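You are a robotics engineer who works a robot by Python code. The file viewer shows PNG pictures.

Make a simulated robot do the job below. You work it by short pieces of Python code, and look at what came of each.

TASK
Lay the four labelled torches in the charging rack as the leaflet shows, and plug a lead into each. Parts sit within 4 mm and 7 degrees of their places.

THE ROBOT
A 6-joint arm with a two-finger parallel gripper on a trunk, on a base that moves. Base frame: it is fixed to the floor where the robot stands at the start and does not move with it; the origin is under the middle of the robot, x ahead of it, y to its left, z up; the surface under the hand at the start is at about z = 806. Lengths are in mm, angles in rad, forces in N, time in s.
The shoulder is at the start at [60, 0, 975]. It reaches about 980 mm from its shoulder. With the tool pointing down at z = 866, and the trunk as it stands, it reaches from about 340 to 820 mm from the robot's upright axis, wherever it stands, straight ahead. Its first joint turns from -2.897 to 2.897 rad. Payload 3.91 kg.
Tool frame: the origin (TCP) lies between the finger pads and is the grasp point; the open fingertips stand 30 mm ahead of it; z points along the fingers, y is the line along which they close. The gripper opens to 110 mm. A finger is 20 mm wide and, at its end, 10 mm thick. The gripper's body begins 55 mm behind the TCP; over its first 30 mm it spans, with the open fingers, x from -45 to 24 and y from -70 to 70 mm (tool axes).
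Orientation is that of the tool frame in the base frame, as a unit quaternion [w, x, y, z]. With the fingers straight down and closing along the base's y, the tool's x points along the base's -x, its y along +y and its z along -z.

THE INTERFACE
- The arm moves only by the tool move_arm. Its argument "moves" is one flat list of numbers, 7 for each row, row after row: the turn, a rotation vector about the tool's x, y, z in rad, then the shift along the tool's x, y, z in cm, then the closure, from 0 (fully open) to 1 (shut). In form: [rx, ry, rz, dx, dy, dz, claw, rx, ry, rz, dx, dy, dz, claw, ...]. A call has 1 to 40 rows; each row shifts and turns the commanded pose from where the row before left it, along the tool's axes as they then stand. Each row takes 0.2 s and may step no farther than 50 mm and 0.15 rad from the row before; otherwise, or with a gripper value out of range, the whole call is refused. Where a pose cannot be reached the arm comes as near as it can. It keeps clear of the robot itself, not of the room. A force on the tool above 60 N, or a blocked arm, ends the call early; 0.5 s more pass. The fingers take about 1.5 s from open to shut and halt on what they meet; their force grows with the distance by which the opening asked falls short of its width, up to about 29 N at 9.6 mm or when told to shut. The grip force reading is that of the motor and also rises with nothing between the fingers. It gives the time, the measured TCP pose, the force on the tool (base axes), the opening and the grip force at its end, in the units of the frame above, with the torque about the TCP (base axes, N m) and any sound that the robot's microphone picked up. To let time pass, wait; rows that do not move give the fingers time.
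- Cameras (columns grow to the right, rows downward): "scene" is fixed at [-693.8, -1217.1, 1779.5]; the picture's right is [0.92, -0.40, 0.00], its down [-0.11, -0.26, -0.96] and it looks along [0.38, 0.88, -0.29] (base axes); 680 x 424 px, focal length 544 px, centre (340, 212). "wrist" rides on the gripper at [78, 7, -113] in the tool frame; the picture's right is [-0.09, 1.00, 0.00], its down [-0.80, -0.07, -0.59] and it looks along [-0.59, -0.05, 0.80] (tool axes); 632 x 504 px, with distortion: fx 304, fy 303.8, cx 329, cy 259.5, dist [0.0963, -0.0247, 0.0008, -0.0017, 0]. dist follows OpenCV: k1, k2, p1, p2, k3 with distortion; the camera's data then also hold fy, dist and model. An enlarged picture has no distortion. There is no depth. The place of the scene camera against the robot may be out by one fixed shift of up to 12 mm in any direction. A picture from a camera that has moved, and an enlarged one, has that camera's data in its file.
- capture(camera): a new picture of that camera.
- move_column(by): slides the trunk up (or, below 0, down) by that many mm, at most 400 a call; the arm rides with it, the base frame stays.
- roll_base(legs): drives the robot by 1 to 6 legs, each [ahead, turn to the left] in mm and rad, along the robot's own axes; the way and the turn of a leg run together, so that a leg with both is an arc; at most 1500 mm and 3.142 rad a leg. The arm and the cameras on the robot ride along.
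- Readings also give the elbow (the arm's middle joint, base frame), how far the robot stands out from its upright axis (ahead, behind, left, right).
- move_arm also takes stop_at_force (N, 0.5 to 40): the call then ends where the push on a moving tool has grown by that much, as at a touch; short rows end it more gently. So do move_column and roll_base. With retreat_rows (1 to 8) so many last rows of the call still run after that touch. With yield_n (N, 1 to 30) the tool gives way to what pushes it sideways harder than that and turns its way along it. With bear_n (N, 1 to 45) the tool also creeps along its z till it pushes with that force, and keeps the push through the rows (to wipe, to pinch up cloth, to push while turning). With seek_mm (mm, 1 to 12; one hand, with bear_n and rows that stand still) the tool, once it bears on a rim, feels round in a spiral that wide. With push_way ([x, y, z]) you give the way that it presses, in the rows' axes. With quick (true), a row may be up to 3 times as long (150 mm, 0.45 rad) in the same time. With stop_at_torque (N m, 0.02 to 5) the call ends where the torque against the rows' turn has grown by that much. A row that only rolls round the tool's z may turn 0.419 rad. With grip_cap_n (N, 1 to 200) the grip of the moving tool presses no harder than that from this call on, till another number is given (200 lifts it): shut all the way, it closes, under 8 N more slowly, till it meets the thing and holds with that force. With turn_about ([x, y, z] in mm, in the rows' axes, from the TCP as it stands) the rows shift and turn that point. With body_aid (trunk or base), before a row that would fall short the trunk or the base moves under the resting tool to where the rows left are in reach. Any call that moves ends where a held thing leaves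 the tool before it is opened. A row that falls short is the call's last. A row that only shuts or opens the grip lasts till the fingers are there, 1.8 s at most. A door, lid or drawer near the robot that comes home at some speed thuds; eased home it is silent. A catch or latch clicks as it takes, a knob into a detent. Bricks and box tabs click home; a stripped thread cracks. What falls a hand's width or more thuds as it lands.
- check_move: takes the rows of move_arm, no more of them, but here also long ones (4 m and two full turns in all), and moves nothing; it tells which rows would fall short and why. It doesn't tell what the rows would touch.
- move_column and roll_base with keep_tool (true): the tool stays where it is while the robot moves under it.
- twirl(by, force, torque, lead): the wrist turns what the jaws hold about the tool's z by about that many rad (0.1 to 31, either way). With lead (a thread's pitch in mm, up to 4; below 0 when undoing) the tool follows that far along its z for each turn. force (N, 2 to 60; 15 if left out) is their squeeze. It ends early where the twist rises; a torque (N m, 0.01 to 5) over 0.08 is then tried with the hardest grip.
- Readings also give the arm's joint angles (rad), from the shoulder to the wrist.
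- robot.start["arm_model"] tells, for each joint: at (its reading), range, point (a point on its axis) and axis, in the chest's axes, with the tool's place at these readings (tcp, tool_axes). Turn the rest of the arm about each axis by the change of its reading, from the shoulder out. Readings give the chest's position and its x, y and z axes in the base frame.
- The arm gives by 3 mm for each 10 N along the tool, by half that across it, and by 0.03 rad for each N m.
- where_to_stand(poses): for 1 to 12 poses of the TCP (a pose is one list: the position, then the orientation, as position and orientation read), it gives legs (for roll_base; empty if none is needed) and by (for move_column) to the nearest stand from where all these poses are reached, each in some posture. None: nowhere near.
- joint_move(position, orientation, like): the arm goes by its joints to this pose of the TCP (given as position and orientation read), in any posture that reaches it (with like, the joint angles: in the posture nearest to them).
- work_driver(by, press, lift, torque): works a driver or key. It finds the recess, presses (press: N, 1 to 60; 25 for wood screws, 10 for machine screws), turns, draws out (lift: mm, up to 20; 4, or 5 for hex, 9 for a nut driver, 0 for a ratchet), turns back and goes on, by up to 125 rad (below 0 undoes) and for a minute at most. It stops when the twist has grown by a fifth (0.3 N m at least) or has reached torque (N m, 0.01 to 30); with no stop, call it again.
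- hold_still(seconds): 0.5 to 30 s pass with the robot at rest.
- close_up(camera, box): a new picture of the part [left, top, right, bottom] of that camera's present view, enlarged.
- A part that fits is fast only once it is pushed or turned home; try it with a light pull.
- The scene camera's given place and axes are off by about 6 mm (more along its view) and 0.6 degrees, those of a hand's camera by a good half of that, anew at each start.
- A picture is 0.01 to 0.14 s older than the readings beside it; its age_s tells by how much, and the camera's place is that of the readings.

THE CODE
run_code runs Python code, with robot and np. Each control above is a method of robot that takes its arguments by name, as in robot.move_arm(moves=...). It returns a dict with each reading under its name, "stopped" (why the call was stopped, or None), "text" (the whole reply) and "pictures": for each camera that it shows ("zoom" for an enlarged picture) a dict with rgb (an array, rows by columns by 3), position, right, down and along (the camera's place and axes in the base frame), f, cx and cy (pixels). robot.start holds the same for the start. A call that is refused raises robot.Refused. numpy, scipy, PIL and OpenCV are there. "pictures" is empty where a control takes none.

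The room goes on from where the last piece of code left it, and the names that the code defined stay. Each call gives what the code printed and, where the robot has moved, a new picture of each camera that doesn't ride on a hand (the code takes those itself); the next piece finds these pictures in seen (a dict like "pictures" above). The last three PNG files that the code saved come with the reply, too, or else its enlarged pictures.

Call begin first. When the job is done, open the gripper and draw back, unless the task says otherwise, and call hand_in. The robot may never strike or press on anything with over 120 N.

Request:
begin()

```text
The code runs in /workdir/runs/start0.
t: 0.0
position: [420.8, 84.2, 1100.7]
orientation: [0.0, 0.0, 1.0, 0.0]
ft_force: [0.2, 0.2, 0.2]
ft_torque: [0.02, 0.04, -0.01]
finger_gap: 110.0
grip_force: 0.0
joint angles: [-0.229, -0.08, 0.0, 1.944, 0.0, 1.278, 0.229]
elbow: [67.8, 1.8, 1376.2]
trunk travel left (down, up): [-400.0, 210.0]
robot x, y, heading: [2.8, -0.2, 0.001]
stands out: [468.0, 260.0, 263.0, 263.0]
chest position: [0.0, 0.1, 975.4]
chest axes: [[1.0, 0.0, 0.0], [0.0, 1.0, 0.0], [0.0, 0.0, 1.0]]
at 0 s; pictures: scene
```

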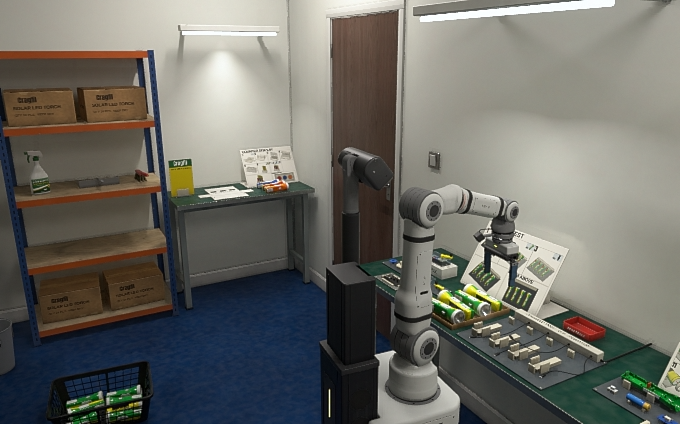

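```python
from PIL import Image
def save(p,name):
    Image.fromarray(p['rgb']).save(name)
r=robot.capture(camera='wrist'); save(r['pictures']['wrist'],'w0.png'); print({k:v for k,v in r['pictures']['wrist'].items() if k!='rgb'})
r=robot.close_up(camera='scene',box=[400,220,640,400]); save(r['pictures']['zoom'],'z0.png')
print({k:v for k,v in r['pictures']['zoom'].items() if k!='rgb'})
r=robot.close_up(camera='scene',box=[455,220,585,330]); save(r['pictures']['zoom'],'z1.png')
print(robot.start['arm_model'])
print(robot.start.keys())
```

```text
{'position': array([ 341.9,   91.8, 1214.2]), 'right': array([ 0.0885,  0.9961, -0.0011]), 'down': array([ 0.801 , -0.0705,  0.5946]), 'along': array([ 0.5922, -0.0534, -0.8041]), 'f': 304.0, 'cx': 329.0, 'cy': 259.5, 'fy': 303.8, 'dist': array([ 0.0963, -0.0247,  0.0008, -0.0017,  0.    ]), 'model': 'radial', 'age_s': 0.048}
{'position': array([ -693.8, -1217.1,  1779.5]), 'right': array([ 0.9176, -0.3974,  0.    ]), 'down': array([-0.1136, -0.2622, -0.9583]), 'along': array([ 0.3808,  0.8794, -0.2858]), 'f': 1280.3, 'cx': -84.0, 'cy': -18.8, 'age_s': 0.108}
{'at': [-0.22829, -0.08029, 0.0, 1.94447, 0.0, 1.27741, 0.22829], 'range': [[-2.86234, 2.86234], [-1.46608, 2.05949], [0.0, 0.0], [0.03491, 2.56563], [-2.86234, 2.86234], [-2.00713, 2.00713], [-3.00197, 3.00197]], 'point': [[60.0, 0.0, -159.8], [60.0, 0.0, 0.2], [50.6, -2.2, 119.8], [65.4, 1.2, 401.9], [186.4, 29.4, 403.9], [421.0, 83.9, 331.1], [421.1, 83.9, 261.1]], 'axis': [[0.0, 0.0, -1.0], [-0.2264, 0.974, 0.0], [0.0, 0.0, 0.0], [-0.2264, 0.974, 0.0], [0.9324, 0.2167, -0.2891], [-0.2264, 0.974, 0.0], [0.0001, 0.0, -1.0]], 'slides': [False, False, False, False, False, False, False], 'tcp': [421.1, 83.9, 126.1], 'tool_axes': [[-1.0, 0.0, -0.0001], [0.0, 1.0, 0.0], [0.0001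, 0.0, -1.0]]}
dict_keys(['stopped', 'text', 't', 'position', 'orientation', 'ft_force', 'ft_torque', 'finger_gap', 'grip_force', 'joint angles', 'elbow', 'trunk travel left (down, up)', 'robot x, y, heading', 'stands out', 'chest position', 'chest axes', 'pictures', 'arm_model'])
at 0 s; pictures: w0.png, z0.png, z1.png
```

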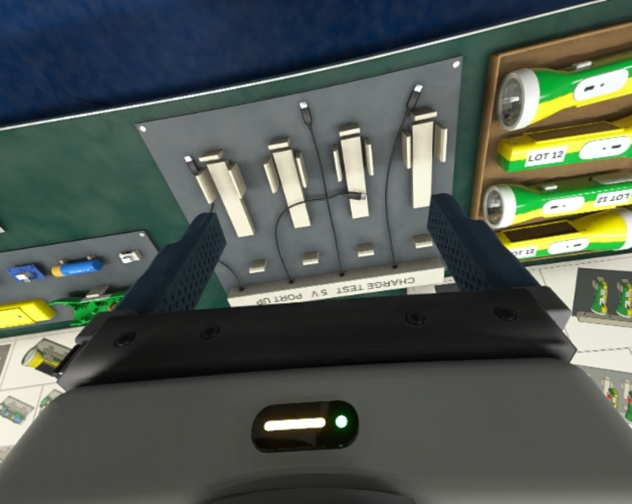

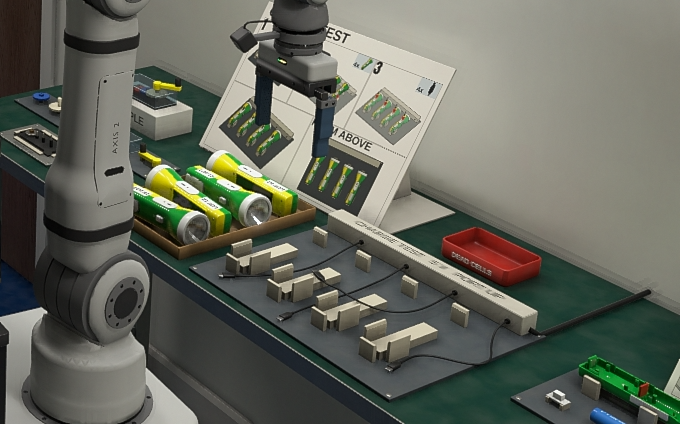

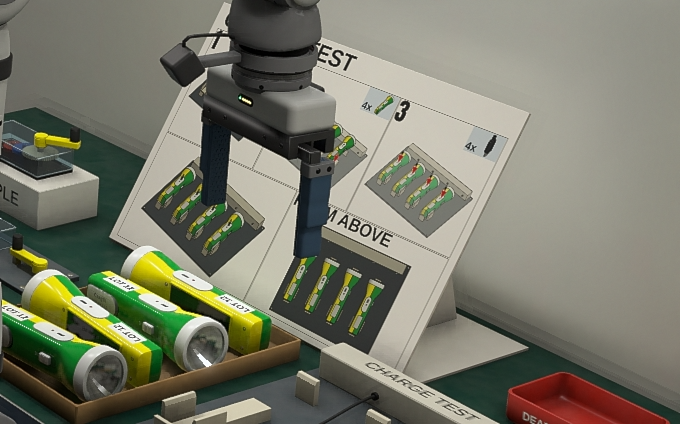

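```python
import cv2, json
from scipy.spatial.transform import Rotation as Rot
np.set_printoptions(precision=2,suppress=True,linewidth=160)
S={'r':robot.start,'claw':0.0}
def q2R(q): return Rot.from_quat([q[1],q[2],q[3],q[0]]).as_matrix()
def R2q(R):
    q=Rot.from_matrix(R).as_quat(); return [q[3],q[0],q[1],q[2]]
def pose():
    r=S['r']; return np.array(r['position'],float), q2R(r['orientation'])
def upd(r):
    if 'position' in r: S['r']=r
    return r
def rep(r=None):
    r=r or S['r']
    print('t',r['t'],'p',r['position'],'q',r['orientation'],'F',r['ft_force'],'T',r['ft_torque'],'gap',r['finger_gap'],'gf',r['grip_force'],'stop',r['stopped'])
R0=np.diag([-1.,1,-1])
def Rz(a): return Rot.from_euler('z',a,degrees=True).as_matrix()
def Ry(a): return Rot.from_euler('y',a,degrees=True).as_matrix()
def Rx(a): return Rot.from_euler('x',a,degrees=True).as_matrix()
def rows_to(p0,Ra,p1,Rb,claw,step=40,astep=0.12):
    rv=Rot.from_matrix(Ra.T@Rb).as_rotvec()
    n=int(max(1,np.ceil(np.linalg.norm(p1-p0)/step),np.ceil(np.linalg.norm(rv)/astep)))
    rows=[];Rc=Ra.copy();dp=(p1-p0)/n
    for i in range(n):
        rows.append(list(rv/n)+list(Rc.T@dp/10)+[claw])
        Rc=Rc@Rot.from_rotvec(rv/n).as_matrix()
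    return rows
def flat(rows): return [float(v) for r in rows for v in r]
def go(p=None,R=None,claw=None,step=40,astep=0.12,verbose=True,**kw):
    p0,Ra=pose()
    p=p0 if p is None else np.array(p,float); R=Ra if R is None else R
    if claw is not None: S['claw']=claw
    rows=rows_to(p0,Ra,p,R,S['claw'],step,astep)
    for i in range(0,len(rows),40):
        r=upd(robot.move_arm(moves=flat(rows[i:i+40]),**kw))
        if r['stopped']: break
    if verbose:
        p1,R1=pose()
        rep(r); print('   err',p1-p,np.degrees(Rot.from_matrix(R1@R.T).as_rotvec()))
    return r
PICS={}
def cap(name,cam='wrist',rot=False):
    r=robot.capture(camera=cam); p=r['pictures'][cam]; p['tcp']=pose(); PICS[name]=p
    Image.fromarray(p['rgb'][::-1,::-1] if rot else p['rgb']).save(name+'.png'); return p
def zoom(name,box,cam='wrist',rot=False):
    r=robot.close_up(camera=cam,box=[int(b) for b in box]); p=r['pictures']['zoom']; p['tcp']=pose(); PICS[name]=p
    Image.fromarray(p['rgb'][::-1,::-1] if rot else p['rgb']).save(name+'.png'); return p
def ray(p,u,v):
    if isinstance(p,str): p=PICS[p]
    if 'dist' in p and p['dist'] is not None:
        K=np.array([[p['f'],0,p['cx']],[0,p.get('fy',p['f']),p['cy']],[0,0,1]])
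        x,y=cv2.undistortPoints(np.array([[[u,v]]],float),K,np.array(p['dist'])).ravel()
    else: x,y=(u-p['cx'])/p['f'],(v-p['cy'])/p['f']
    d=np.array(p['along'])+x*np.array(p['right'])+y*np.array(p['down'])
    return np.array(p['position'],float),d/np.linalg.norm(d)
def onz(p,u,v,z):
    o,d=ray(p,u,v); return o+d*(z-o[2])/d[2]
def proj(p,X):
    if isinstance(p,str): p=PICS[p]
    X=np.atleast_2d(X)-p['position']
    c=np.stack([X@p['right'],X@p['down'],X@p['along']],1)
    K=np.array([[p['f'],0,p['cx']],[0,p.get('fy',p['f']),p['cy']],[0,0,1]])
    d=np.array(p['dist']) if p.get('dist') is not None else np.zeros(5)
    return cv2.projectPoints(c.astype(float),np.zeros(3),np.zeros(3),K,d)[0].reshape(-1,2)
def tri(obs):
    A=np.zeros((3,3));b=np.zeros(3);rs=[]
    for p,u,v in obs:
        o,d=ray(p,u,v);M=np.eye(3)-np.outer(d,d);A+=M;b+=M@o;rs.append((o,M))
    X=np.linalg.solve(A,b)
    return X,np.array([np.linalg.norm(M@(X-o)) for o,M in rs])
PICS['w0']=robot.capture(camera='wrist')['pictures']['wrist']
for uv in [(142,128),(456,64),(230,292),(443,268),(520,100),(500,205),(600,300)]:
    print(uv,onz('w0',*uv,806))
go([450,200,1200],Rz(15)@Ry(-30)@R0)
cap('w1',rot=True)
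```

```text
(142, 128) [ 422.73 -145.29  806.  ]
(456, 64) [388.24 227.71 806.  ]
(230, 292) [ 699.08 -118.21  806.  ]
(443, 268) [677.05 254.5  806.  ]
(520, 100) [431.94 306.69 806.  ]
(500, 205) [566.77 318.66 806.  ]
(600, 300) [771.19 528.34 806.  ]
t 1.5 p [451.0, 199.9, 1200.8] q [0.256, -0.127, 0.958, 0.033] F [0.5, 0.9, -0.5] T [-0.03, -0.05, -0.02] gap 110.0 gf 0.0 stop None
   err [ 1.  -0.1  0.8] [-0.12  0.06  0.08]
at 2 s; pictures: scene, w1.png
```

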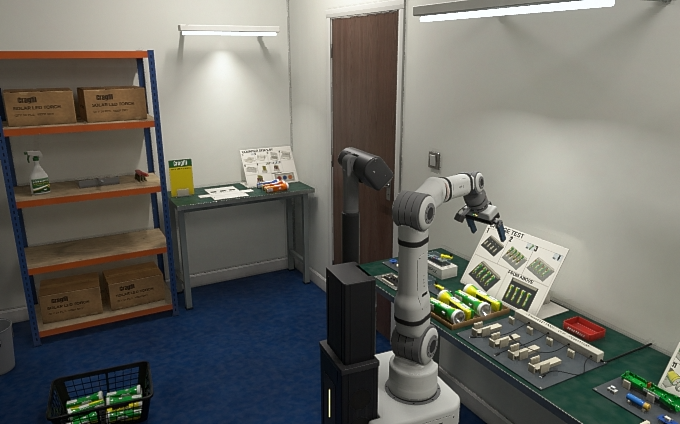

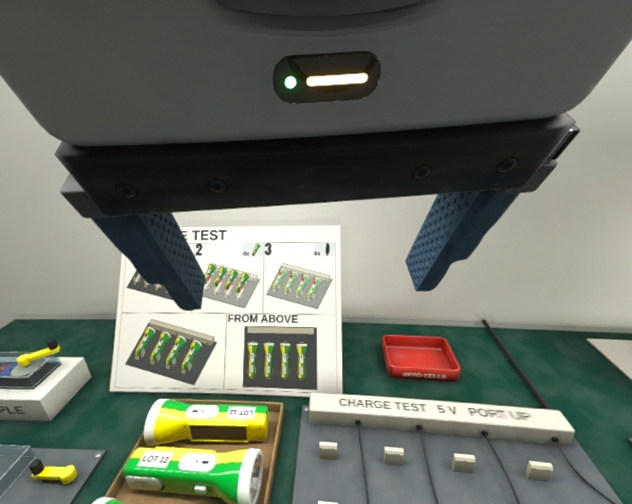

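```python
go([580,380,1130],Rz(12)@Ry(-35)@R0)
cap('w2',rot=True)
```

```text
t 3.2 p [579.9, 382.2, 1129.1] q [0.299, -0.097, 0.949, 0.03] F [-0.9, 0.0, 0.5] T [0.0, 0.01, 0.0] gap 110.0 gf 0.0 stop None
   err [-0.1  2.2 -0.9] [-0.07  0.02 -0.35]
at 3 s; pictures: scene, w2.png
```

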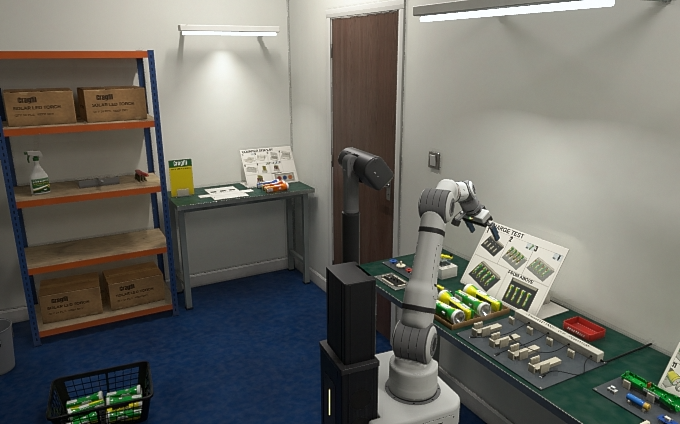

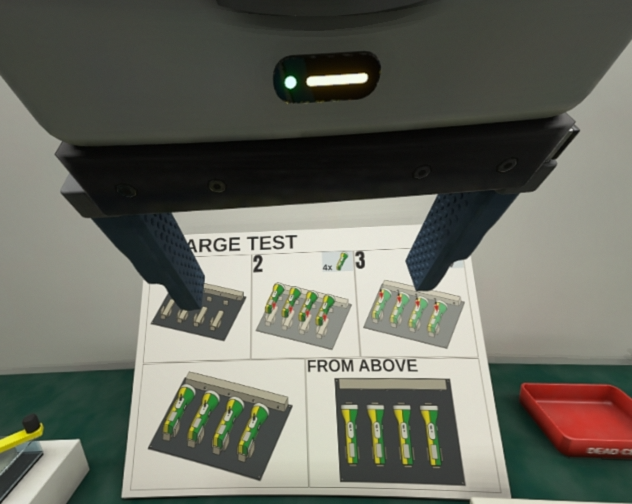

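```python
def rb(b): return [632-b[2],504-b[3],632-b[0],504-b[1]]
zoom('z2',rb([315,365,480,495]),rot=True)
zoom('z3',rb([140,360,305,490]),rot=True)
zoom('z4',rb([350,255,475,355]),rot=True)
```

```text
at 3 s; pictures: z2.png, z3.png, z4.png
```

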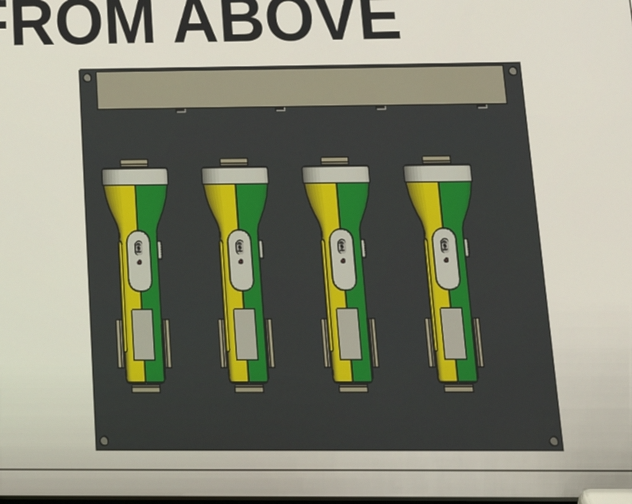

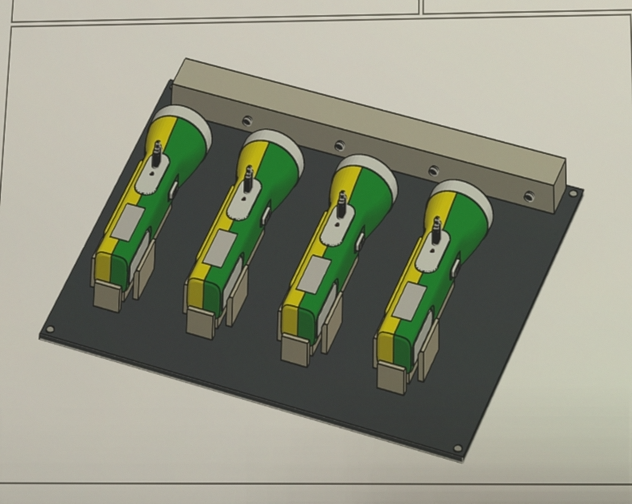

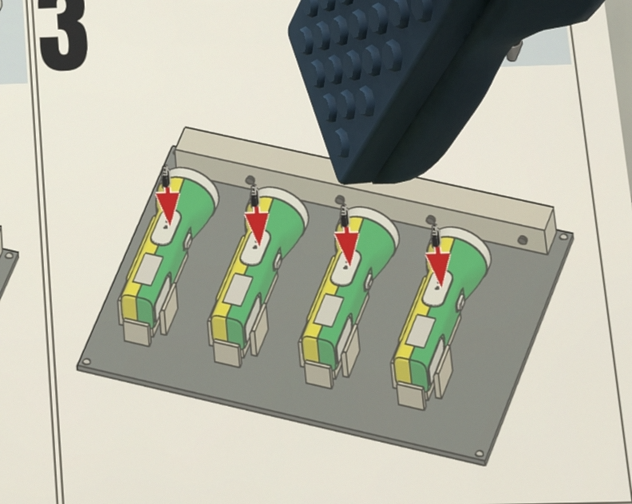

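```python
zoom('z5',rb([245,250,365,350]),rot=True)
go([580,380,1130],Rz(12)@Ry(-45)@R0,verbose=False)
cap('w3',rot=True)
zoom('z6',rb([130,270,490,440]),rot=True)
```

```text
at 4 s; pictures: scene, z5.png, w3.png, z6.png
```

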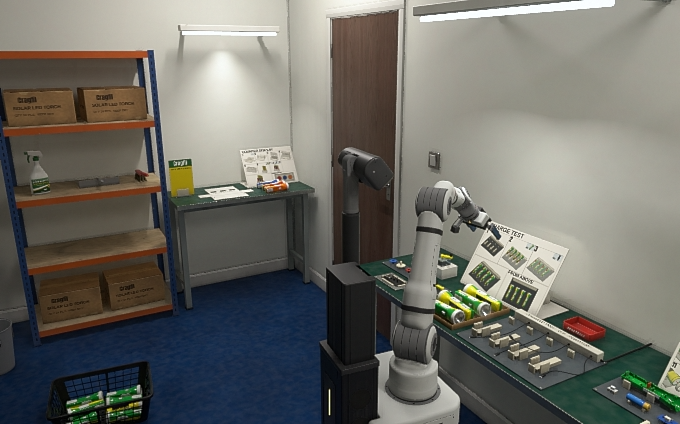

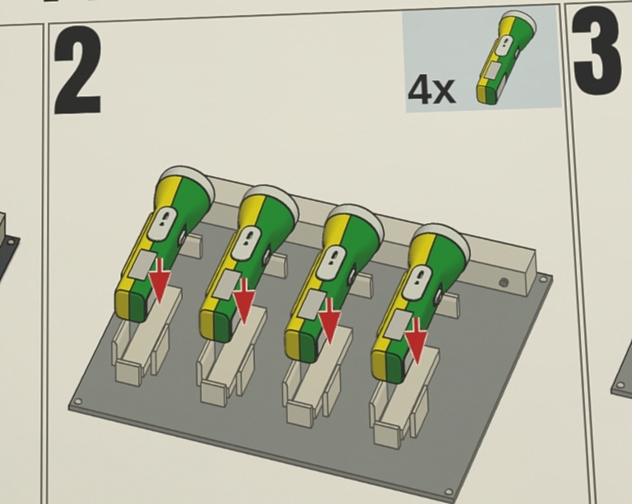

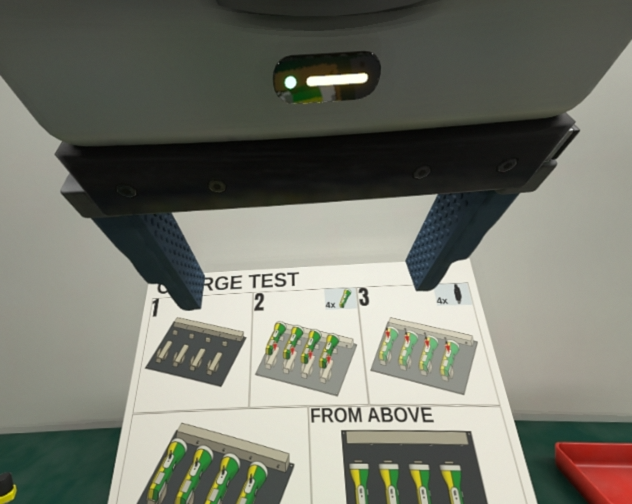

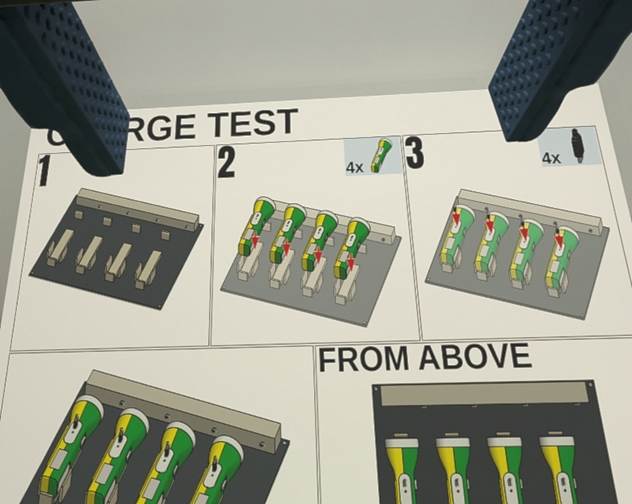

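```python
go([500,390,1080],Ry(10)@R0)
cap('t1',rot=True)
zoom('t1z',rb([130,250,500,504]),rot=True)
```

```text
t 6.3 p [499.7, 387.4, 1080.6] q [-0.087, -0.003, 0.996, 0.002] F [0.7, -0.3, 0.2] T [0.01, 0.0, 0.03] gap 110.0 gf 0.1 stop None
   err [-0.3 -2.6  0.6] [ 0.26 -0.02  0.32]
at 6 s; pictures: scene, t1.png, t1z.png
```

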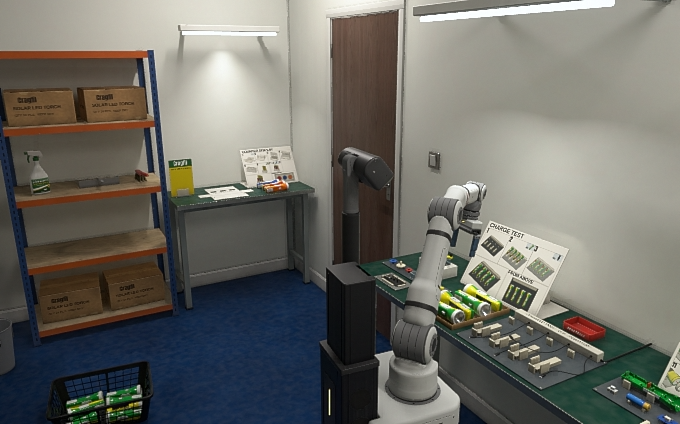

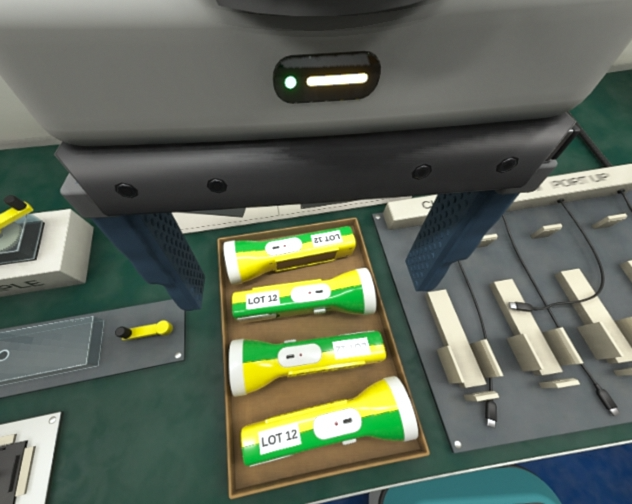

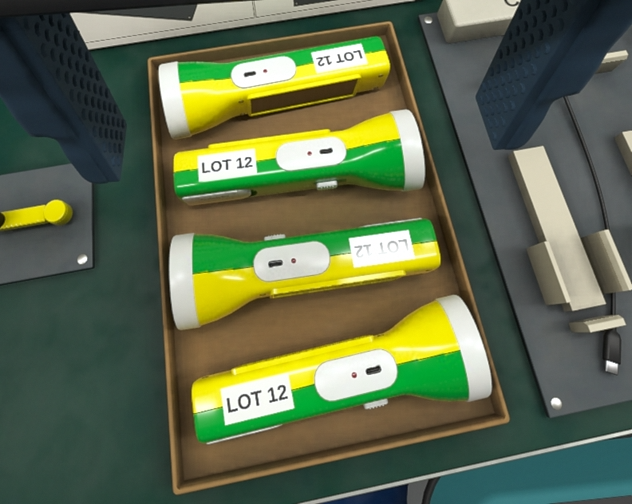

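```python
go([560,380,1020],Ry(20)@R0)
cap('t2',rot=True)
go([520,60,1050],Ry(15)@R0)
cap('r1',rot=True)
zoom('r1z',rb([100,215,550,504]),rot=True)
```

```text
t 7.3 p [560.6, 380.0, 1021.0] q [-0.173, -0.001, 0.985, 0.0] F [-0.1, 0.2, 0.7] T [0.04, -0.03, 0.0] gap 110.0 gf 0.2 stop None
   err [0.6 0.  1. ] [ 0.02 -0.08  0.11]
t 9.5 p [518.9, 62.9, 1047.9] q [-0.129, 0.002, 0.992, -0.003] F [-0.3, 1.0, 0.3] T [-0.02, 0.01, 0.0] gap 110.0 gf 0.1 stop None
   err [-1.1  2.9 -2.1] [-0.37 -0.18 -0.18]
at 9 s; pictures: scene, t2.png, r1.png, r1z.png
```

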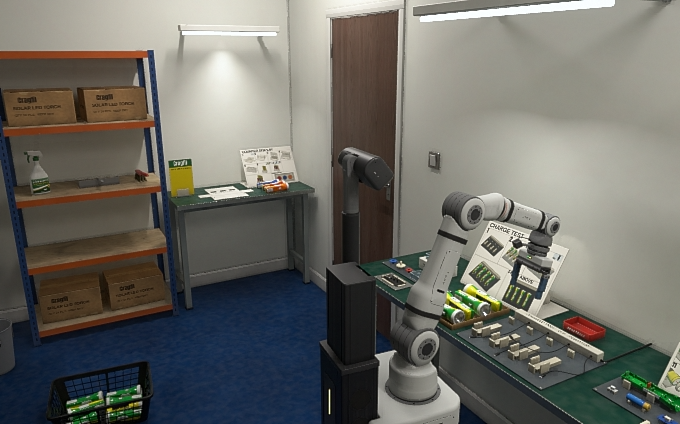

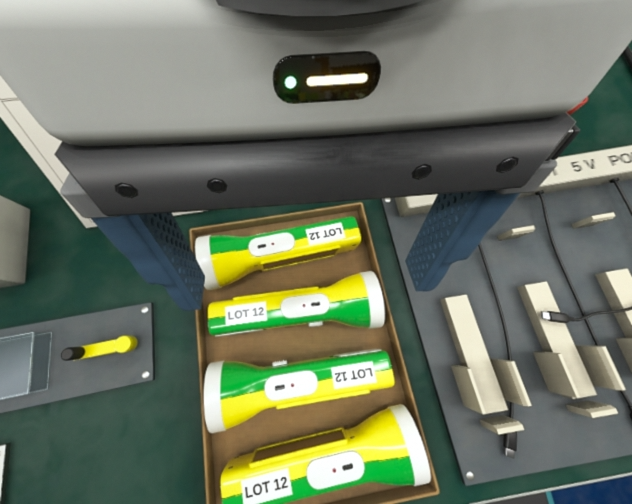

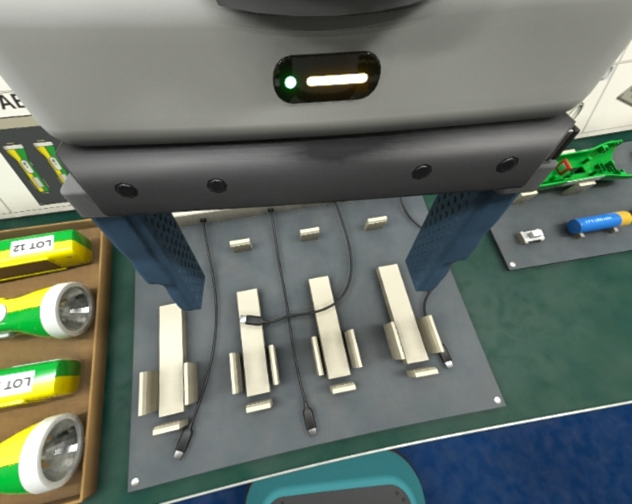

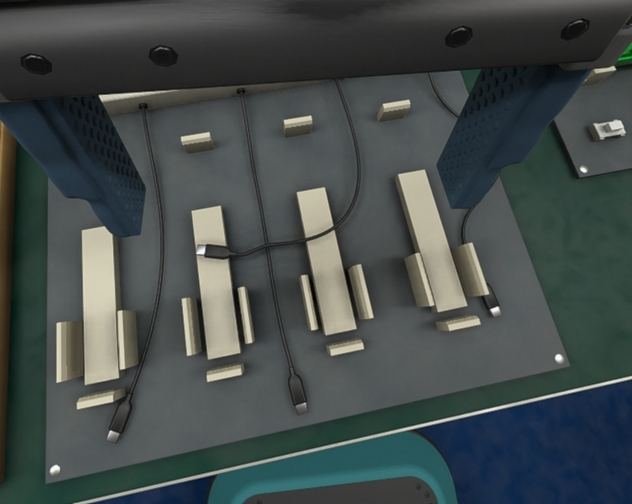

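```python
go([520,110,960],Ry(15)@R0)
p=cap('r2',rot=True)
def zoomat(name,X,half=40,rot=True,cam='wrist'):
    p=robot.capture(camera=cam)['pictures'][cam]
    u,v=proj(p,np.array(X,float))[0]
    H,W=p['rgb'].shape[:2]; hw=half*W/H
    u=np.clip(u,hw,W-hw); v=np.clip(v,half,H-half)
    return zoom(name,[u-hw,v-half,u+hw,v+half],cam=cam,rot=rot)
def un(u,v): return 631-u,503-v
for nm,uv,z in [('plug1',(183,443),812),('plug2',(310,420),812),('plug3',(252,320),830),('plug4',(446,358),812),('scr1',(135,482),809),('scr2',(497,400),809)]:
    print(nm,onz('r1',*un(*uv),z))
zoomat('pz3',onz('r1',*un(252,320),830),42)
zoomat('pz1',onz('r1',*un(183,443),812),42)
```

```text
t 10.5 p [519.9, 108.9, 963.3] q [-0.133, 0.002, 0.991, 0.002] F [-0.3, -0.2, -0.4] T [0.01, -0.01, 0.02] gap 110.0 gf 0.0 stop None
   err [-0.1 -1.1  3.3] [ 0.2   0.29 -0.26]
plug1 [416.   182.45 812.  ]
plug2 [421.75  55.83 812.  ]
plug3 [523.89 110.73 830.  ]
plug4 [ 468.19 -100.59  812.  ]
scr1 [390.4  224.94 809.  ]
scr2 [ 424.73 -142.76  809.  ]
at 10 s; pictures: scene, r2.png, pz3.png, pz1.png
```

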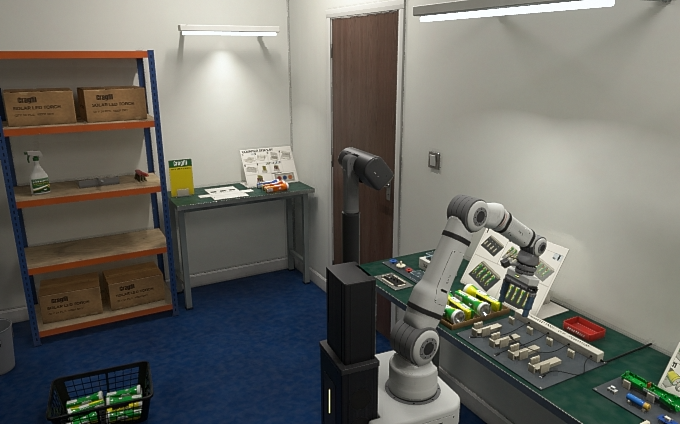

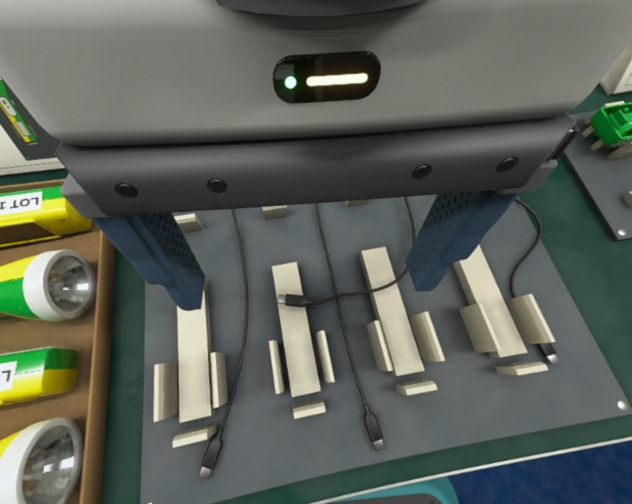

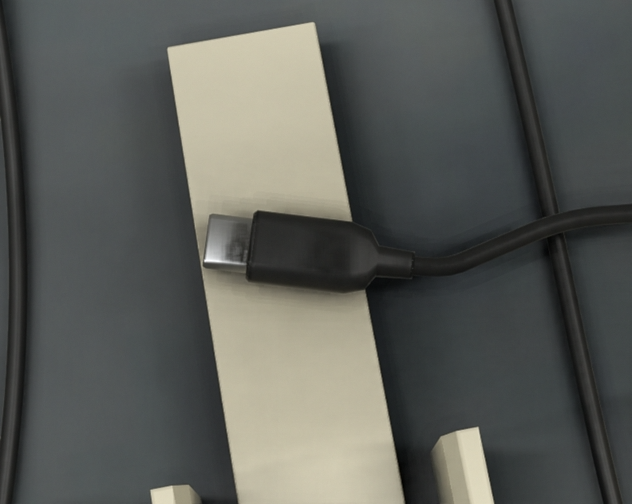

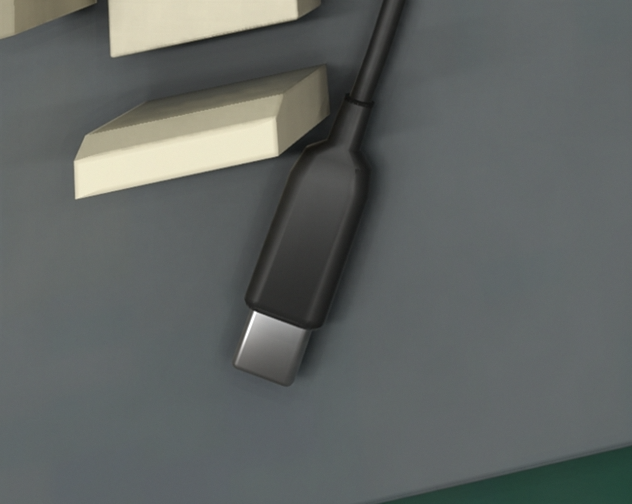

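```python
go([470,250,1000],Ry(15)@R0)
cap('c0',rot=True)
def mosaic(names,out,cols=3,scale=0.5,rot=False):
    ims=[]
    for n in names:
        im=PICS[n]['rgb'] if isinstance(n,str) else n
        if rot: im=im[::-1,::-1]
        im=cv2.resize(np.ascontiguousarray(im),None,fx=scale,fy=scale,interpolation=cv2.INTER_AREA)
        if isinstance(n,str): cv2.putText(im,n,(4,14),cv2.FONT_HERSHEY_SIMPLEX,0.45,(255,0,255),1)
        ims.append(im)
    while len(ims)%cols: ims.append(np.zeros_like(ims[0]))
    Image.fromarray(np.vstack([np.hstack(ims[i:i+cols]) for i in range(0,len(ims),cols)])).save(out+'.png')
zoomat('cz0',[390,225,809],42)
for uv in [(337,424),(301,356),(311,293),(286,246)]:
    print(uv)
L1=tri([('t1',*un(337,424)),('t2',*un(334,470))]);print(L1)
L2=tri([('t1',*un(301,356)),('t2',*un(293,385))]);print(L2)
zoomat('cz1',L1[0],42)
```

```text
t 11.7 p [470.3, 252.0, 1000.5] q [-0.131, -0.002, 0.991, -0.002] F [-0.2, 0.6, -0.8] T [0.01, 0.04, 0.02] gap 110.0 gf 0.0 stop None
   err [0.3 2.  0.5] [-0.2   0.06  0.26]
(337, 424)
(301, 356)
(311, 293)
(286, 246)
(array([415.95, 358.14, 840.47]), array([0.1, 0.1]))
(array([482.37, 388.94, 836.47]), array([0.47, 0.47]))
at 12 s; pictures: scene, c0.png, cz0.png, cz1.png
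```

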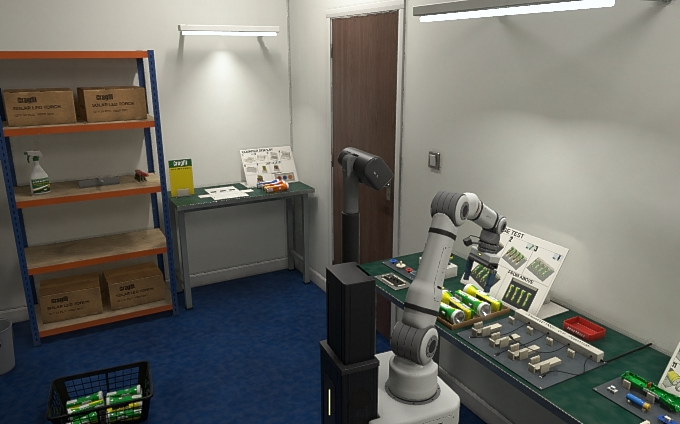

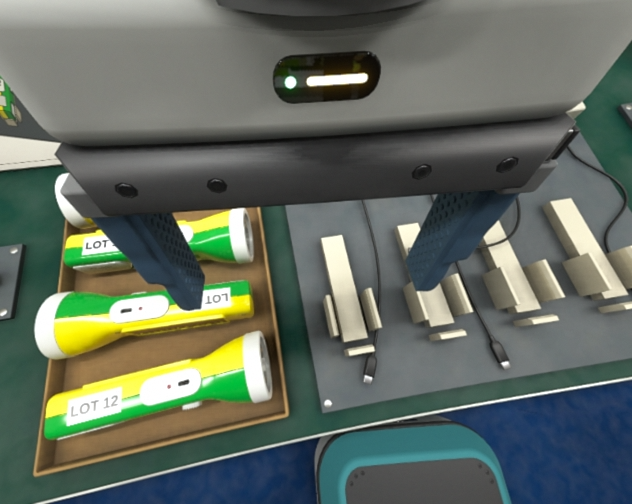

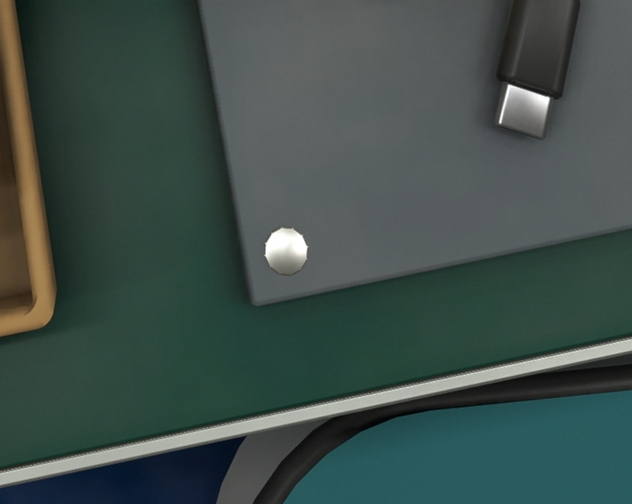

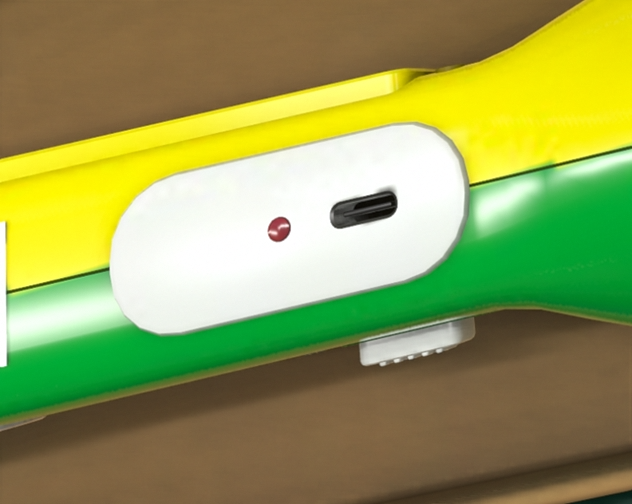

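```python
LED=[np.array([416,358,840.]),np.array([482.4,389,838.]),onz('t1',*un(311,293),840),onz('t1',*un(286,246),840)]
print(LED)
def find_led(p,X,maxd=90):
    im=p['rgb'].astype(int); u0,v0=proj(p,X)[0]
    Rr,G,B=im[...,0],im[...,1],im[...,2]
    m=((Rr-G>35)&(Rr-B>25)&(np.abs(G-B)<30)).astype(np.uint8)
    m=cv2.morphologyEx(m,cv2.MORPH_CLOSE,np.ones((5,5),np.uint8))
    cs,_=cv2.findContours(m,cv2.RETR_EXTERNAL,cv2.CHAIN_APPROX_NONE)
    best=None
    for c in cs:
        h=cv2.convexHull(c); M=cv2.moments(h)
        if M['m00']<25: continue
        u,v=M['m10']/M['m00'],M['m01']/M['m00']; d=np.hypot(u-u0,v-v0)
        exp=np.pi*(1.5*p['f']/np.linalg.norm(X-p['position']))**2
        if d<maxd and 0.45<M['m00']/exp<2.0 and (best is None or d<best[2]): best=(u,v,d,M['m00']/exp)
    return best
OBS=[]
def observe(tag):
    p=robot.capture(camera='wrist')['pictures']['wrist']
    out=[]
    for i,X in enumerate(LED):
        u,v=proj(p,X)[0]
        if not(15<u<617 and 12<v<300): continue
        hw=53;hh=42
        uu=np.clip(u,hw,632-hw);vv=np.clip(v,hh,504-hh)
        z=robot.close_up(camera='wrist',box=[int(uu-hw),int(vv-hh),int(uu+hw),int(vv+hh)])['pictures']['zoom']
        b=find_led(z,X)
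        if b:
            z['tcp']=pose(); PICS[f'{tag}_{i}']=z
            OBS.append((i,f'{tag}_{i}',b[0],b[1])); out.append((i,round(b[2],1),round(b[3],2)))
    print(tag,out)
def aim(X,R,dist,off=(0,0)):
    # place the TCP so that X lies on a ray 18 deg from tool z
    d=np.array([-np.sin(np.radians(18+off[0])),np.sin(np.radians(off[1])),np.cos(np.radians(18+off[0]))]); d/=np.linalg.norm(d)
    return np.array(X)-R@(np.array([78,7,-113.])+d*dist)
C=np.array([490,375,840.])
views=[(0,15,0,280),(0,-10,0,270),(45,10,0,260),(90,10,0,260),(90,-15,0,280),(45,0,25,280),(0,30,0,260),(-45,10,0,260),(-90,10,0,260),(-90,-15,0,280),(0,10,-25,270),(0,10,25,270),(0,10,0,360)]
for k,(yaw,pit,rol,dist) in enumerate(views):
    R=Rz(yaw)@Rx(rol)@Ry(pit)@R0; P=aim(C,R,dist)
    p0,Ra=pose()
    chk=robot.check_move(moves=flat(rows_to(p0,Ra,P,R,0)))
    print(k,P,(P+R@np.array([78,7,-113.])),chk['text'][:100])
```

```text
[array([416., 358., 840.]), array([482.4, 389. , 838. ]), array([553.58, 371.39, 840.  ]), array([620.72, 398.74, 840.  ])]
0 [521.44 368.   990.28] [ 475.35  375.   1119.62] every row is in reach
1 [459.68 368.   980.66] [ 363.24  375.   1078.4 ] every row is in reach
2 [509.8  384.9  972.64] [ 464.41  349.41 1097.47] every row is in reach
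3 [497.   396.01 972.64] [ 490.    338.81 1097.47] every row is in reach
4 [497.   327.09 985.87] [ 490.    222.5  1074.83] every row is in reach
5 [534.27 318.68 975.97] [ 508.4   234.24 1081.35] every row is in reach
6 [555.11 368.   957.46] [ 544.06  375.   1094.32] every row is in reach
7 [499.9  355.2  972.64] [ 464.41  400.59 1097.47] every row is in reach
8 [483.   353.99 972.64] [ 490.    411.19 1097.47] every row is in reach
9 [483.   422.91 985.87] [ 490.    527.5  1074.83] every row is in reach
10 [509.62 428.9  972.15] [ 452.42  488.   1082.32] every row is in reach
11 [509.62 308.41 966.23] [ 452.42  262.   1082.32] every row is in reach
12 [ 497.09  368.   1071.67] [ 439.9  375.  1196.5] every row is in reach
at 12 s; pictures: scene
```

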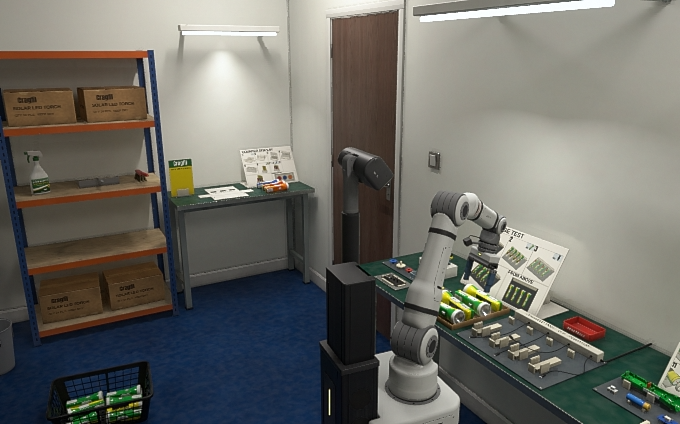

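```python
for k,(yaw,pit,rol,dist) in enumerate(views):
    R=Rz(yaw)@Rx(rol)@Ry(pit)@R0; P=aim(C,R,dist)
    r=go(P,R,verbose=False)
    if r['stopped']: rep(); break
    upd(robot.hold_still(seconds=0.5))
    observe(f'k{k}'); cap(f'K{k}')
mosaic([f'K{k}' for k in range(12)],'m',cols=4,scale=0.5,rot=True)
import os
for k in range(13): os.remove(f'K{k}.png')
```

```text
k0 [(0, np.float64(18.6), np.float64(1.67)), (1, np.float64(22.1), np.float64(1.22)), (2, np.float64(23.7), np.float64(0.9)), (3, np.float64(26.6), np.float64(0.86))]
k1 [(0, np.float64(66.5), np.float64(1.59)), (1, np.float64(60.5), np.float64(1.03)), (2, np.float64(44.1), np.float64(0.73)), (3, np.float64(38.2), np.float64(0.64))]
k2 [(0, np.float64(69.3), np.float64(1.74)), (1, np.float64(64.7), np.float64(1.1)), (2, np.float64(61.4), np.float64(0.87)), (3, np.float64(59.1), np.float64(0.81))]
k3 [(0, np.float64(87.3), np.float64(1.33)), (1, np.float64(81.7), np.float64(1.05)), (2, np.float64(88.2), np.float64(1.12)), (3, np.float64(86.9), np.float64(1.18))]
k4 []
k5 [(0, np.float64(85.9), np.float64(1.31)), (1, np.float64(76.2), np.float64(0.9)), (2, np.float64(73.9), np.float64(0.75)), (3, np.float64(66.8), np.float64(0.72))]
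k6 [(0, np.float64(30.7), np.float64(1.55)), (1, np.float64(23.9), np.float64(1.21)), (2, np.float64(20.6), np.float64(0.96))]
k7 [(0, np.float64(23.1), np.float64(1.47)), (1, np.float64(8.6), np.float64(1.25)), (2, np.float64(10.2), np.float64(0.98))]
k8 [(0, np.float64(43.3), np.float64(1.12)), (1, np.float64(37.8), np.float64(1.3)), (2, np.float64(38.7), np.float64(1.31)), (3, np.float64(48.7), np.float64(1.89))]
k9 [(0, np.float64(38.0), np.float64(0.85)), (1, np.float64(34.1), np.float64(1.02)), (2, np.float64(25.7), np.float64(1.06)), (3, np.float64(20.0), np.float64(1.47))]
k10 [(0, np.float64(26.5), np.float64(1.61)), (1, np.float64(33.8), np.float64(1.09)), (2, np.float64(24.7), np.float64(0.77))]
k11 [(0, np.float64(67.2), np.float64(1.57)), (1, np.float64(59.6), np.float64(1.03)), (2, np.float64(51.2), np.float64(0.74)), (3, np.float64(44.9), np.float64(0.73))]
k12 [(0, np.float64(19.9), np.float64(1.46)), (1, np.float64(21.8), np.float64(1.04)), (2, np.float64(18.2), np.float64(0.88)), (3, np.float64(18.2), np.float64(0.79))]
at 41 s; pictures: scene, m.png
```

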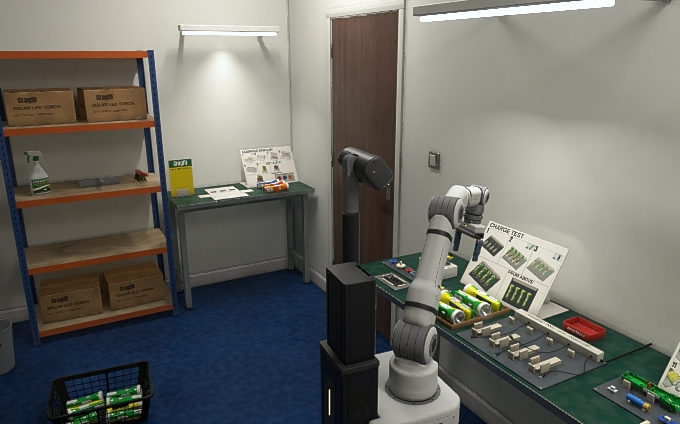

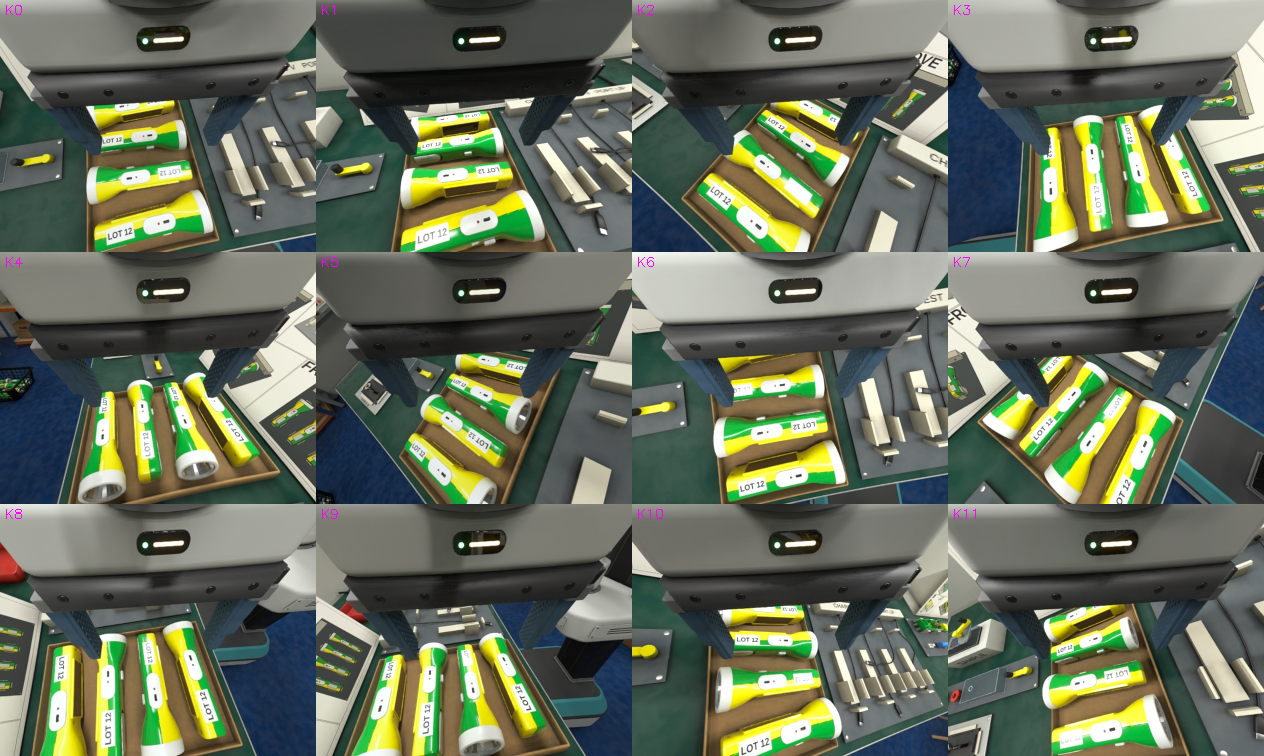

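```python
from scipy.optimize import least_squares
def camR(p): return np.stack([p['right'],p['down'],p['along']],1)
def corr(p,x):
    Rc=camR(p); R2=Rc@Rot.from_rotvec(x[:3]).as_matrix()
    q=dict(p); q['position']=np.array(p['position'])+Rc@x[3:6]; q['right'],q['down'],q['along']=R2.T
    return q
def res(x):
    out=[]
    for i,n,u,v in OBS:
        q=corr(PICS[n],x[:6]); X=x[6+3*i:9+3*i]
        d=np.linalg.norm(X-q['position'])
        out+=list((proj(q,X)[0]-[u,v])*d/q['f'])
    return np.array(out)
x0=np.r_[np.zeros(6),np.ravel(LED)]
s=least_squares(res,x0,x_scale=np.r_[[0.003]*3,[1]*15])
print(np.degrees(s.x[:3]),s.x[3:6]); print(s.x[6:].reshape(-1,3)); rr=res(s.x).reshape(-1,2); print('rms',np.sqrt((rr**2).mean()))
for o,e in zip(OBS,rr): print(o[1],e,end=' | ')
cov=np.linalg.inv(s.jac.T@s.jac)*(rr**2).mean(); print(np.sqrt(np.diag(cov))[:9]*np.r_[[57.3]*3,[1]*6])
for n in ['k0_0','k3_0','k8_0','k12_0']:
    p=PICS[n]; P,R=p['tcp']; print(R.T@(p['position']-P), (R.T@camR(p)).ravel())
```

```text
[0.04 0.42 0.3 ] [ 1.5  -2.04  1.71]
[[418.46 365.08 851.48]
 [482.77 394.63 851.37]
 [550.74 378.49 851.32]
 [615.73 405.46 851.1 ]]
rms 0.7192942505166628
k0_0 [0.18 0.22] | k0_1 [0.18 0.27] | k0_2 [0.21 0.36] | k0_3 [0.54 0.62] | k1_0 [-0.73  0.66] | k1_1 [-0.69  0.72] | k1_2 [-0.74  0.77] | k1_3 [-0.47  0.92] | k2_0 [ 0.53 -0.68] | k2_1 [ 0.49 -0.72] | k2_2 [ 0.58 -0.7 ] | k2_3 [ 0.69 -0.45] | k3_0 [-0.12 -0.51] | k3_1 [-0.13 -0.54] | k3_2 [-0.21 -0.62] | k3_3 [-0.56 -0.32] | k5_0 [-1.62  0.56] | k5_1 [-1.46  0.21] | k5_2 [-1.26  0.07] | k5_3 [-1.24  0.19] | k6_0 [1.34 0.71] | k6_1 [1.22 0.61] | k6_2 [1.28 0.53] | k7_0 [ 0.79 -0.73] | k7_1 [ 1.01 -0.66] | k7_2 [ 1.1 -0.5] | k8_0 [-0.97  0.22] | k8_1 [-0.89  0.22] | k8_2 [-0.95  0.21] | k8_3 [-0.92 -0.22] | k9_0 [-0.08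  1.09] | k9_1 [-0.04  1.  ] | k9_2 [-0.01  0.96] | k9_3 [0.52 0.45] | k10_0 [-0.3   0.71] | k10_1 [-0.05  0.76] | k10_2 [0.03 0.79] | k11_0 [ 0.19 -1.74] | k11_1 [ 0.2  -1.37] | k11_2 [ 0.14 -1.12] | k11_3 [ 0.4  -0.88] | k12_0 [ 0.45 -0.2 ] | k12_1 [ 0.36 -0.49] | k12_2 [ 0.46 -0.64] | k12_3 [ 0.73 -0.69] | [0.17 0.31 0.6  0.96 1.45 4.16 1.14 0.85 0.58]
[  78.01    6.58 -113.33] [-0.09 -0.8  -0.59  1.   -0.07 -0.05 -0.   -0.59  0.81]
[  77.31    6.75 -113.76] [-0.09 -0.8  -0.59  1.   -0.07 -0.05  0.   -0.59  0.8 ]
[  78.44    8.97 -114.25] [-0.09 -0.8  -0.59  1.   -0.07 -0.05 -0.   -0.59  0.8 ]
[  77.8     7.19 -113.94] [-0.09 -0.8  -0.59  1.   -0.07 -0.05  0.   -0.59  0.8 ]
at 41 s; pictures: none, as the robot has not moved
```

```python
for k in range(13):
    p=PICS[f'K{k}']; P,R=p['tcp']; 
    if k==0: M0=R.T@camR(p)
    print(k,R.T@(p['position']-P), np.degrees(Rot.from_matrix(M0.T@R.T@camR(p)).as_rotvec()))
for i in range(4):
    r=upd(robot.hold_still(seconds=0.5)); c=robot.capture(camera='wrist'); p=c['pictures']['wrist']
    print(r['position'],r['orientation'],r['joint angles'],r['robot x, y, heading'],r['chest position'],p['position'],list(p['along']))
print(c['text']); print(c.keys())
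def corr2(p,x):
    P,R=p['tcp']; Rc=R@M0; R2=Rc@Rot.from_rotvec(x[:3]).as_matrix()
    q=dict(p); q['position']=P+R@np.array([78,7,-113.5])+Rc@x[3:6]; q['right'],q['down'],q['along']=R2.T
    return q
def res2(x):
    out=[]
    for i,n,u,v in OBS:
        q=corr2(PICS[n],x[:6]); X=x[6+3*i:9+3*i]
        d=np.linalg.norm(X-q['position'])
        out+=list((proj(q,X)[0]-[u,v])*d/q['f'])
    return np.array(out)
s2=least_squares(res2,x0,x_scale=np.r_[[0.003]*3,[1]*15])
print(np.degrees(s2.x[:3]),s2.x[3:6]); print(s2.x[6:].reshape(-1,3)); rr=res2(s2.x).reshape(-1,2); print('rms',np.sqrt((rr**2).mean()))
```

```text
0 [  78.01    6.58 -113.33] [0. 0. 0.]
1 [  78.34    7.36 -112.31] [-0.09 -0.05 -0.17]
2 [  78.92    7.01 -115.27] [-0.26 -0.11 -0.07]
3 [  77.31    6.75 -113.76] [-0.2  -0.22 -0.1 ]
4 [  78.65    5.32 -115.36] [-0.07 -0.14  0.08]
5 [  79.      6.85 -112.88] [-0.09 -0.09 -0.16]
6 [  78.64    8.1  -114.7 ] [-0.14 -0.19 -0.09]
7 [  78.16    5.53 -113.98] [-0.24 -0.13  0.02]
8 [  78.44    8.97 -114.25] [-0.17 -0.01 -0.08]
9 [  80.08    8.69 -112.39] [-0.15 -0.23 -0.07]
10 [  79.48    6.93 -112.55] [-0.12 -0.07  0.09]
11 [  76.62    6.63 -113.56] [-0.14 -0.23 -0.09]
12 [  77.8     7.19 -113.94] [-0.14 -0.16  0.01]
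[497.9, 366.9, 1070.7] [-0.089, -0.002, 0.996, -0.002] [-0.66, 0.513, 0.0, 1.246, 0.105, 1.527, 0.644] [2.8, -0.2, 0.001] [0.1, -0.4, 974.7] [ 441.6  374.2 1196.6] [np.float64(0.44), np.float64(-0.0546), np.float64(-0.8964)]
[497.9, 366.9, 1070.7] [-0.089, -0.002, 0.996, -0.002] [-0.66, 0.513, 0.0, 1.246, 0.105, 1.527, 0.644] [2.8, -0.2, 0.001] [0.1, -0.4, 974.7] [ 441.6  374.2 1196.6] [np.float64(0.4401), np.float64(-0.0545), np.float64(-0.8963)]
[497.9, 366.9, 1070.7] [-0.089, -0.002, 0.996, -0.002] [-0.66, 0.513, 0.0, 1.246, 0.105, 1.527, 0.644] [2.8, -0.2, 0.001] [0.1, -0.4, 974.7] [ 441.6  374.2 1196.6] [np.float64(0.4401), np.float64(-0.0545), np.float64(-0.8964)]
[497.9, 366.9, 1070.7] [-0.089, -0.002, 0.996, -0.002] [-0.66, 0.513, 0.0, 1.246, 0.105, 1.527, 0.644] [2.8, -0.2, 0.001] [0.1, -0.4, 974.7] [ 441.6  374.2 1196.6] [np.float64(0.4401), np.float64(-0.0545), np.float64(-0.8964)]
taken
dict_keys(['stopped', 'text', 'taken', 'pictures'])
[0.14 0.11 0.66] [  1.71   3.05 -10.97]
[[414.95 365.3  853.63]
 [482.27 395.57 853.73]
 [552.89 378.11 853.66]
 [620.1  405.24 853.81]]
rms 0.66740623001097
at 43 s; pictures: scene
```

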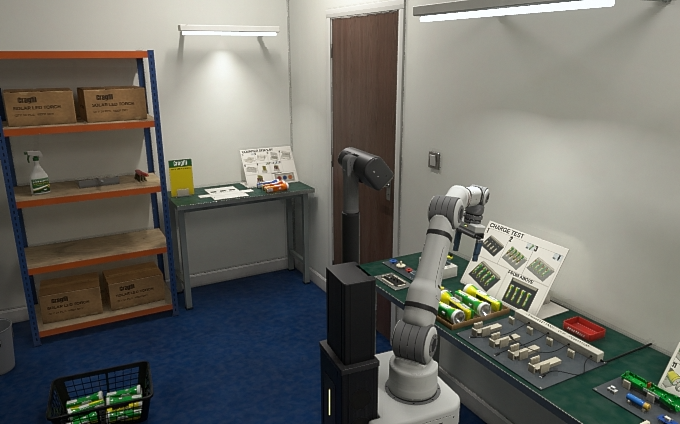

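```python
go([450,-50,1050],Rz(-114)@R0)
zoomat('g1',pose()[0]+[0,0,60],45,rot=False,cam='scene')
go([450,-50,1050],Rz(-24)@R0)
zoomat('g2',pose()[0]+[0,0,60],45,rot=False,cam='scene')
```

```text
t 47.1 p [448.1, -50.9, 1049.2] q [-0.003, 0.84, 0.542, 0.003] F [-1.0, -0.3, 1.7] T [0.04, -0.01, 0.02] gap 110.0 gf 0.1 stop None
   err [-1.9 -0.9 -0.8] [ 0.48 -0.1  -0.34]
t 50.3 p [448.8, -49.1, 1049.9] q [0.001, 0.208, 0.978, 0.0] F [0.5, -0.2, -0.3] T [-0.02, 0.02, 0.0] gap 110.0 gf 0.0 stop None
   err [-1.2  0.9 -0.1] [-0.02 -0.11 -0.01]
at 50 s; pictures: scene, g1.png, g2.png
```

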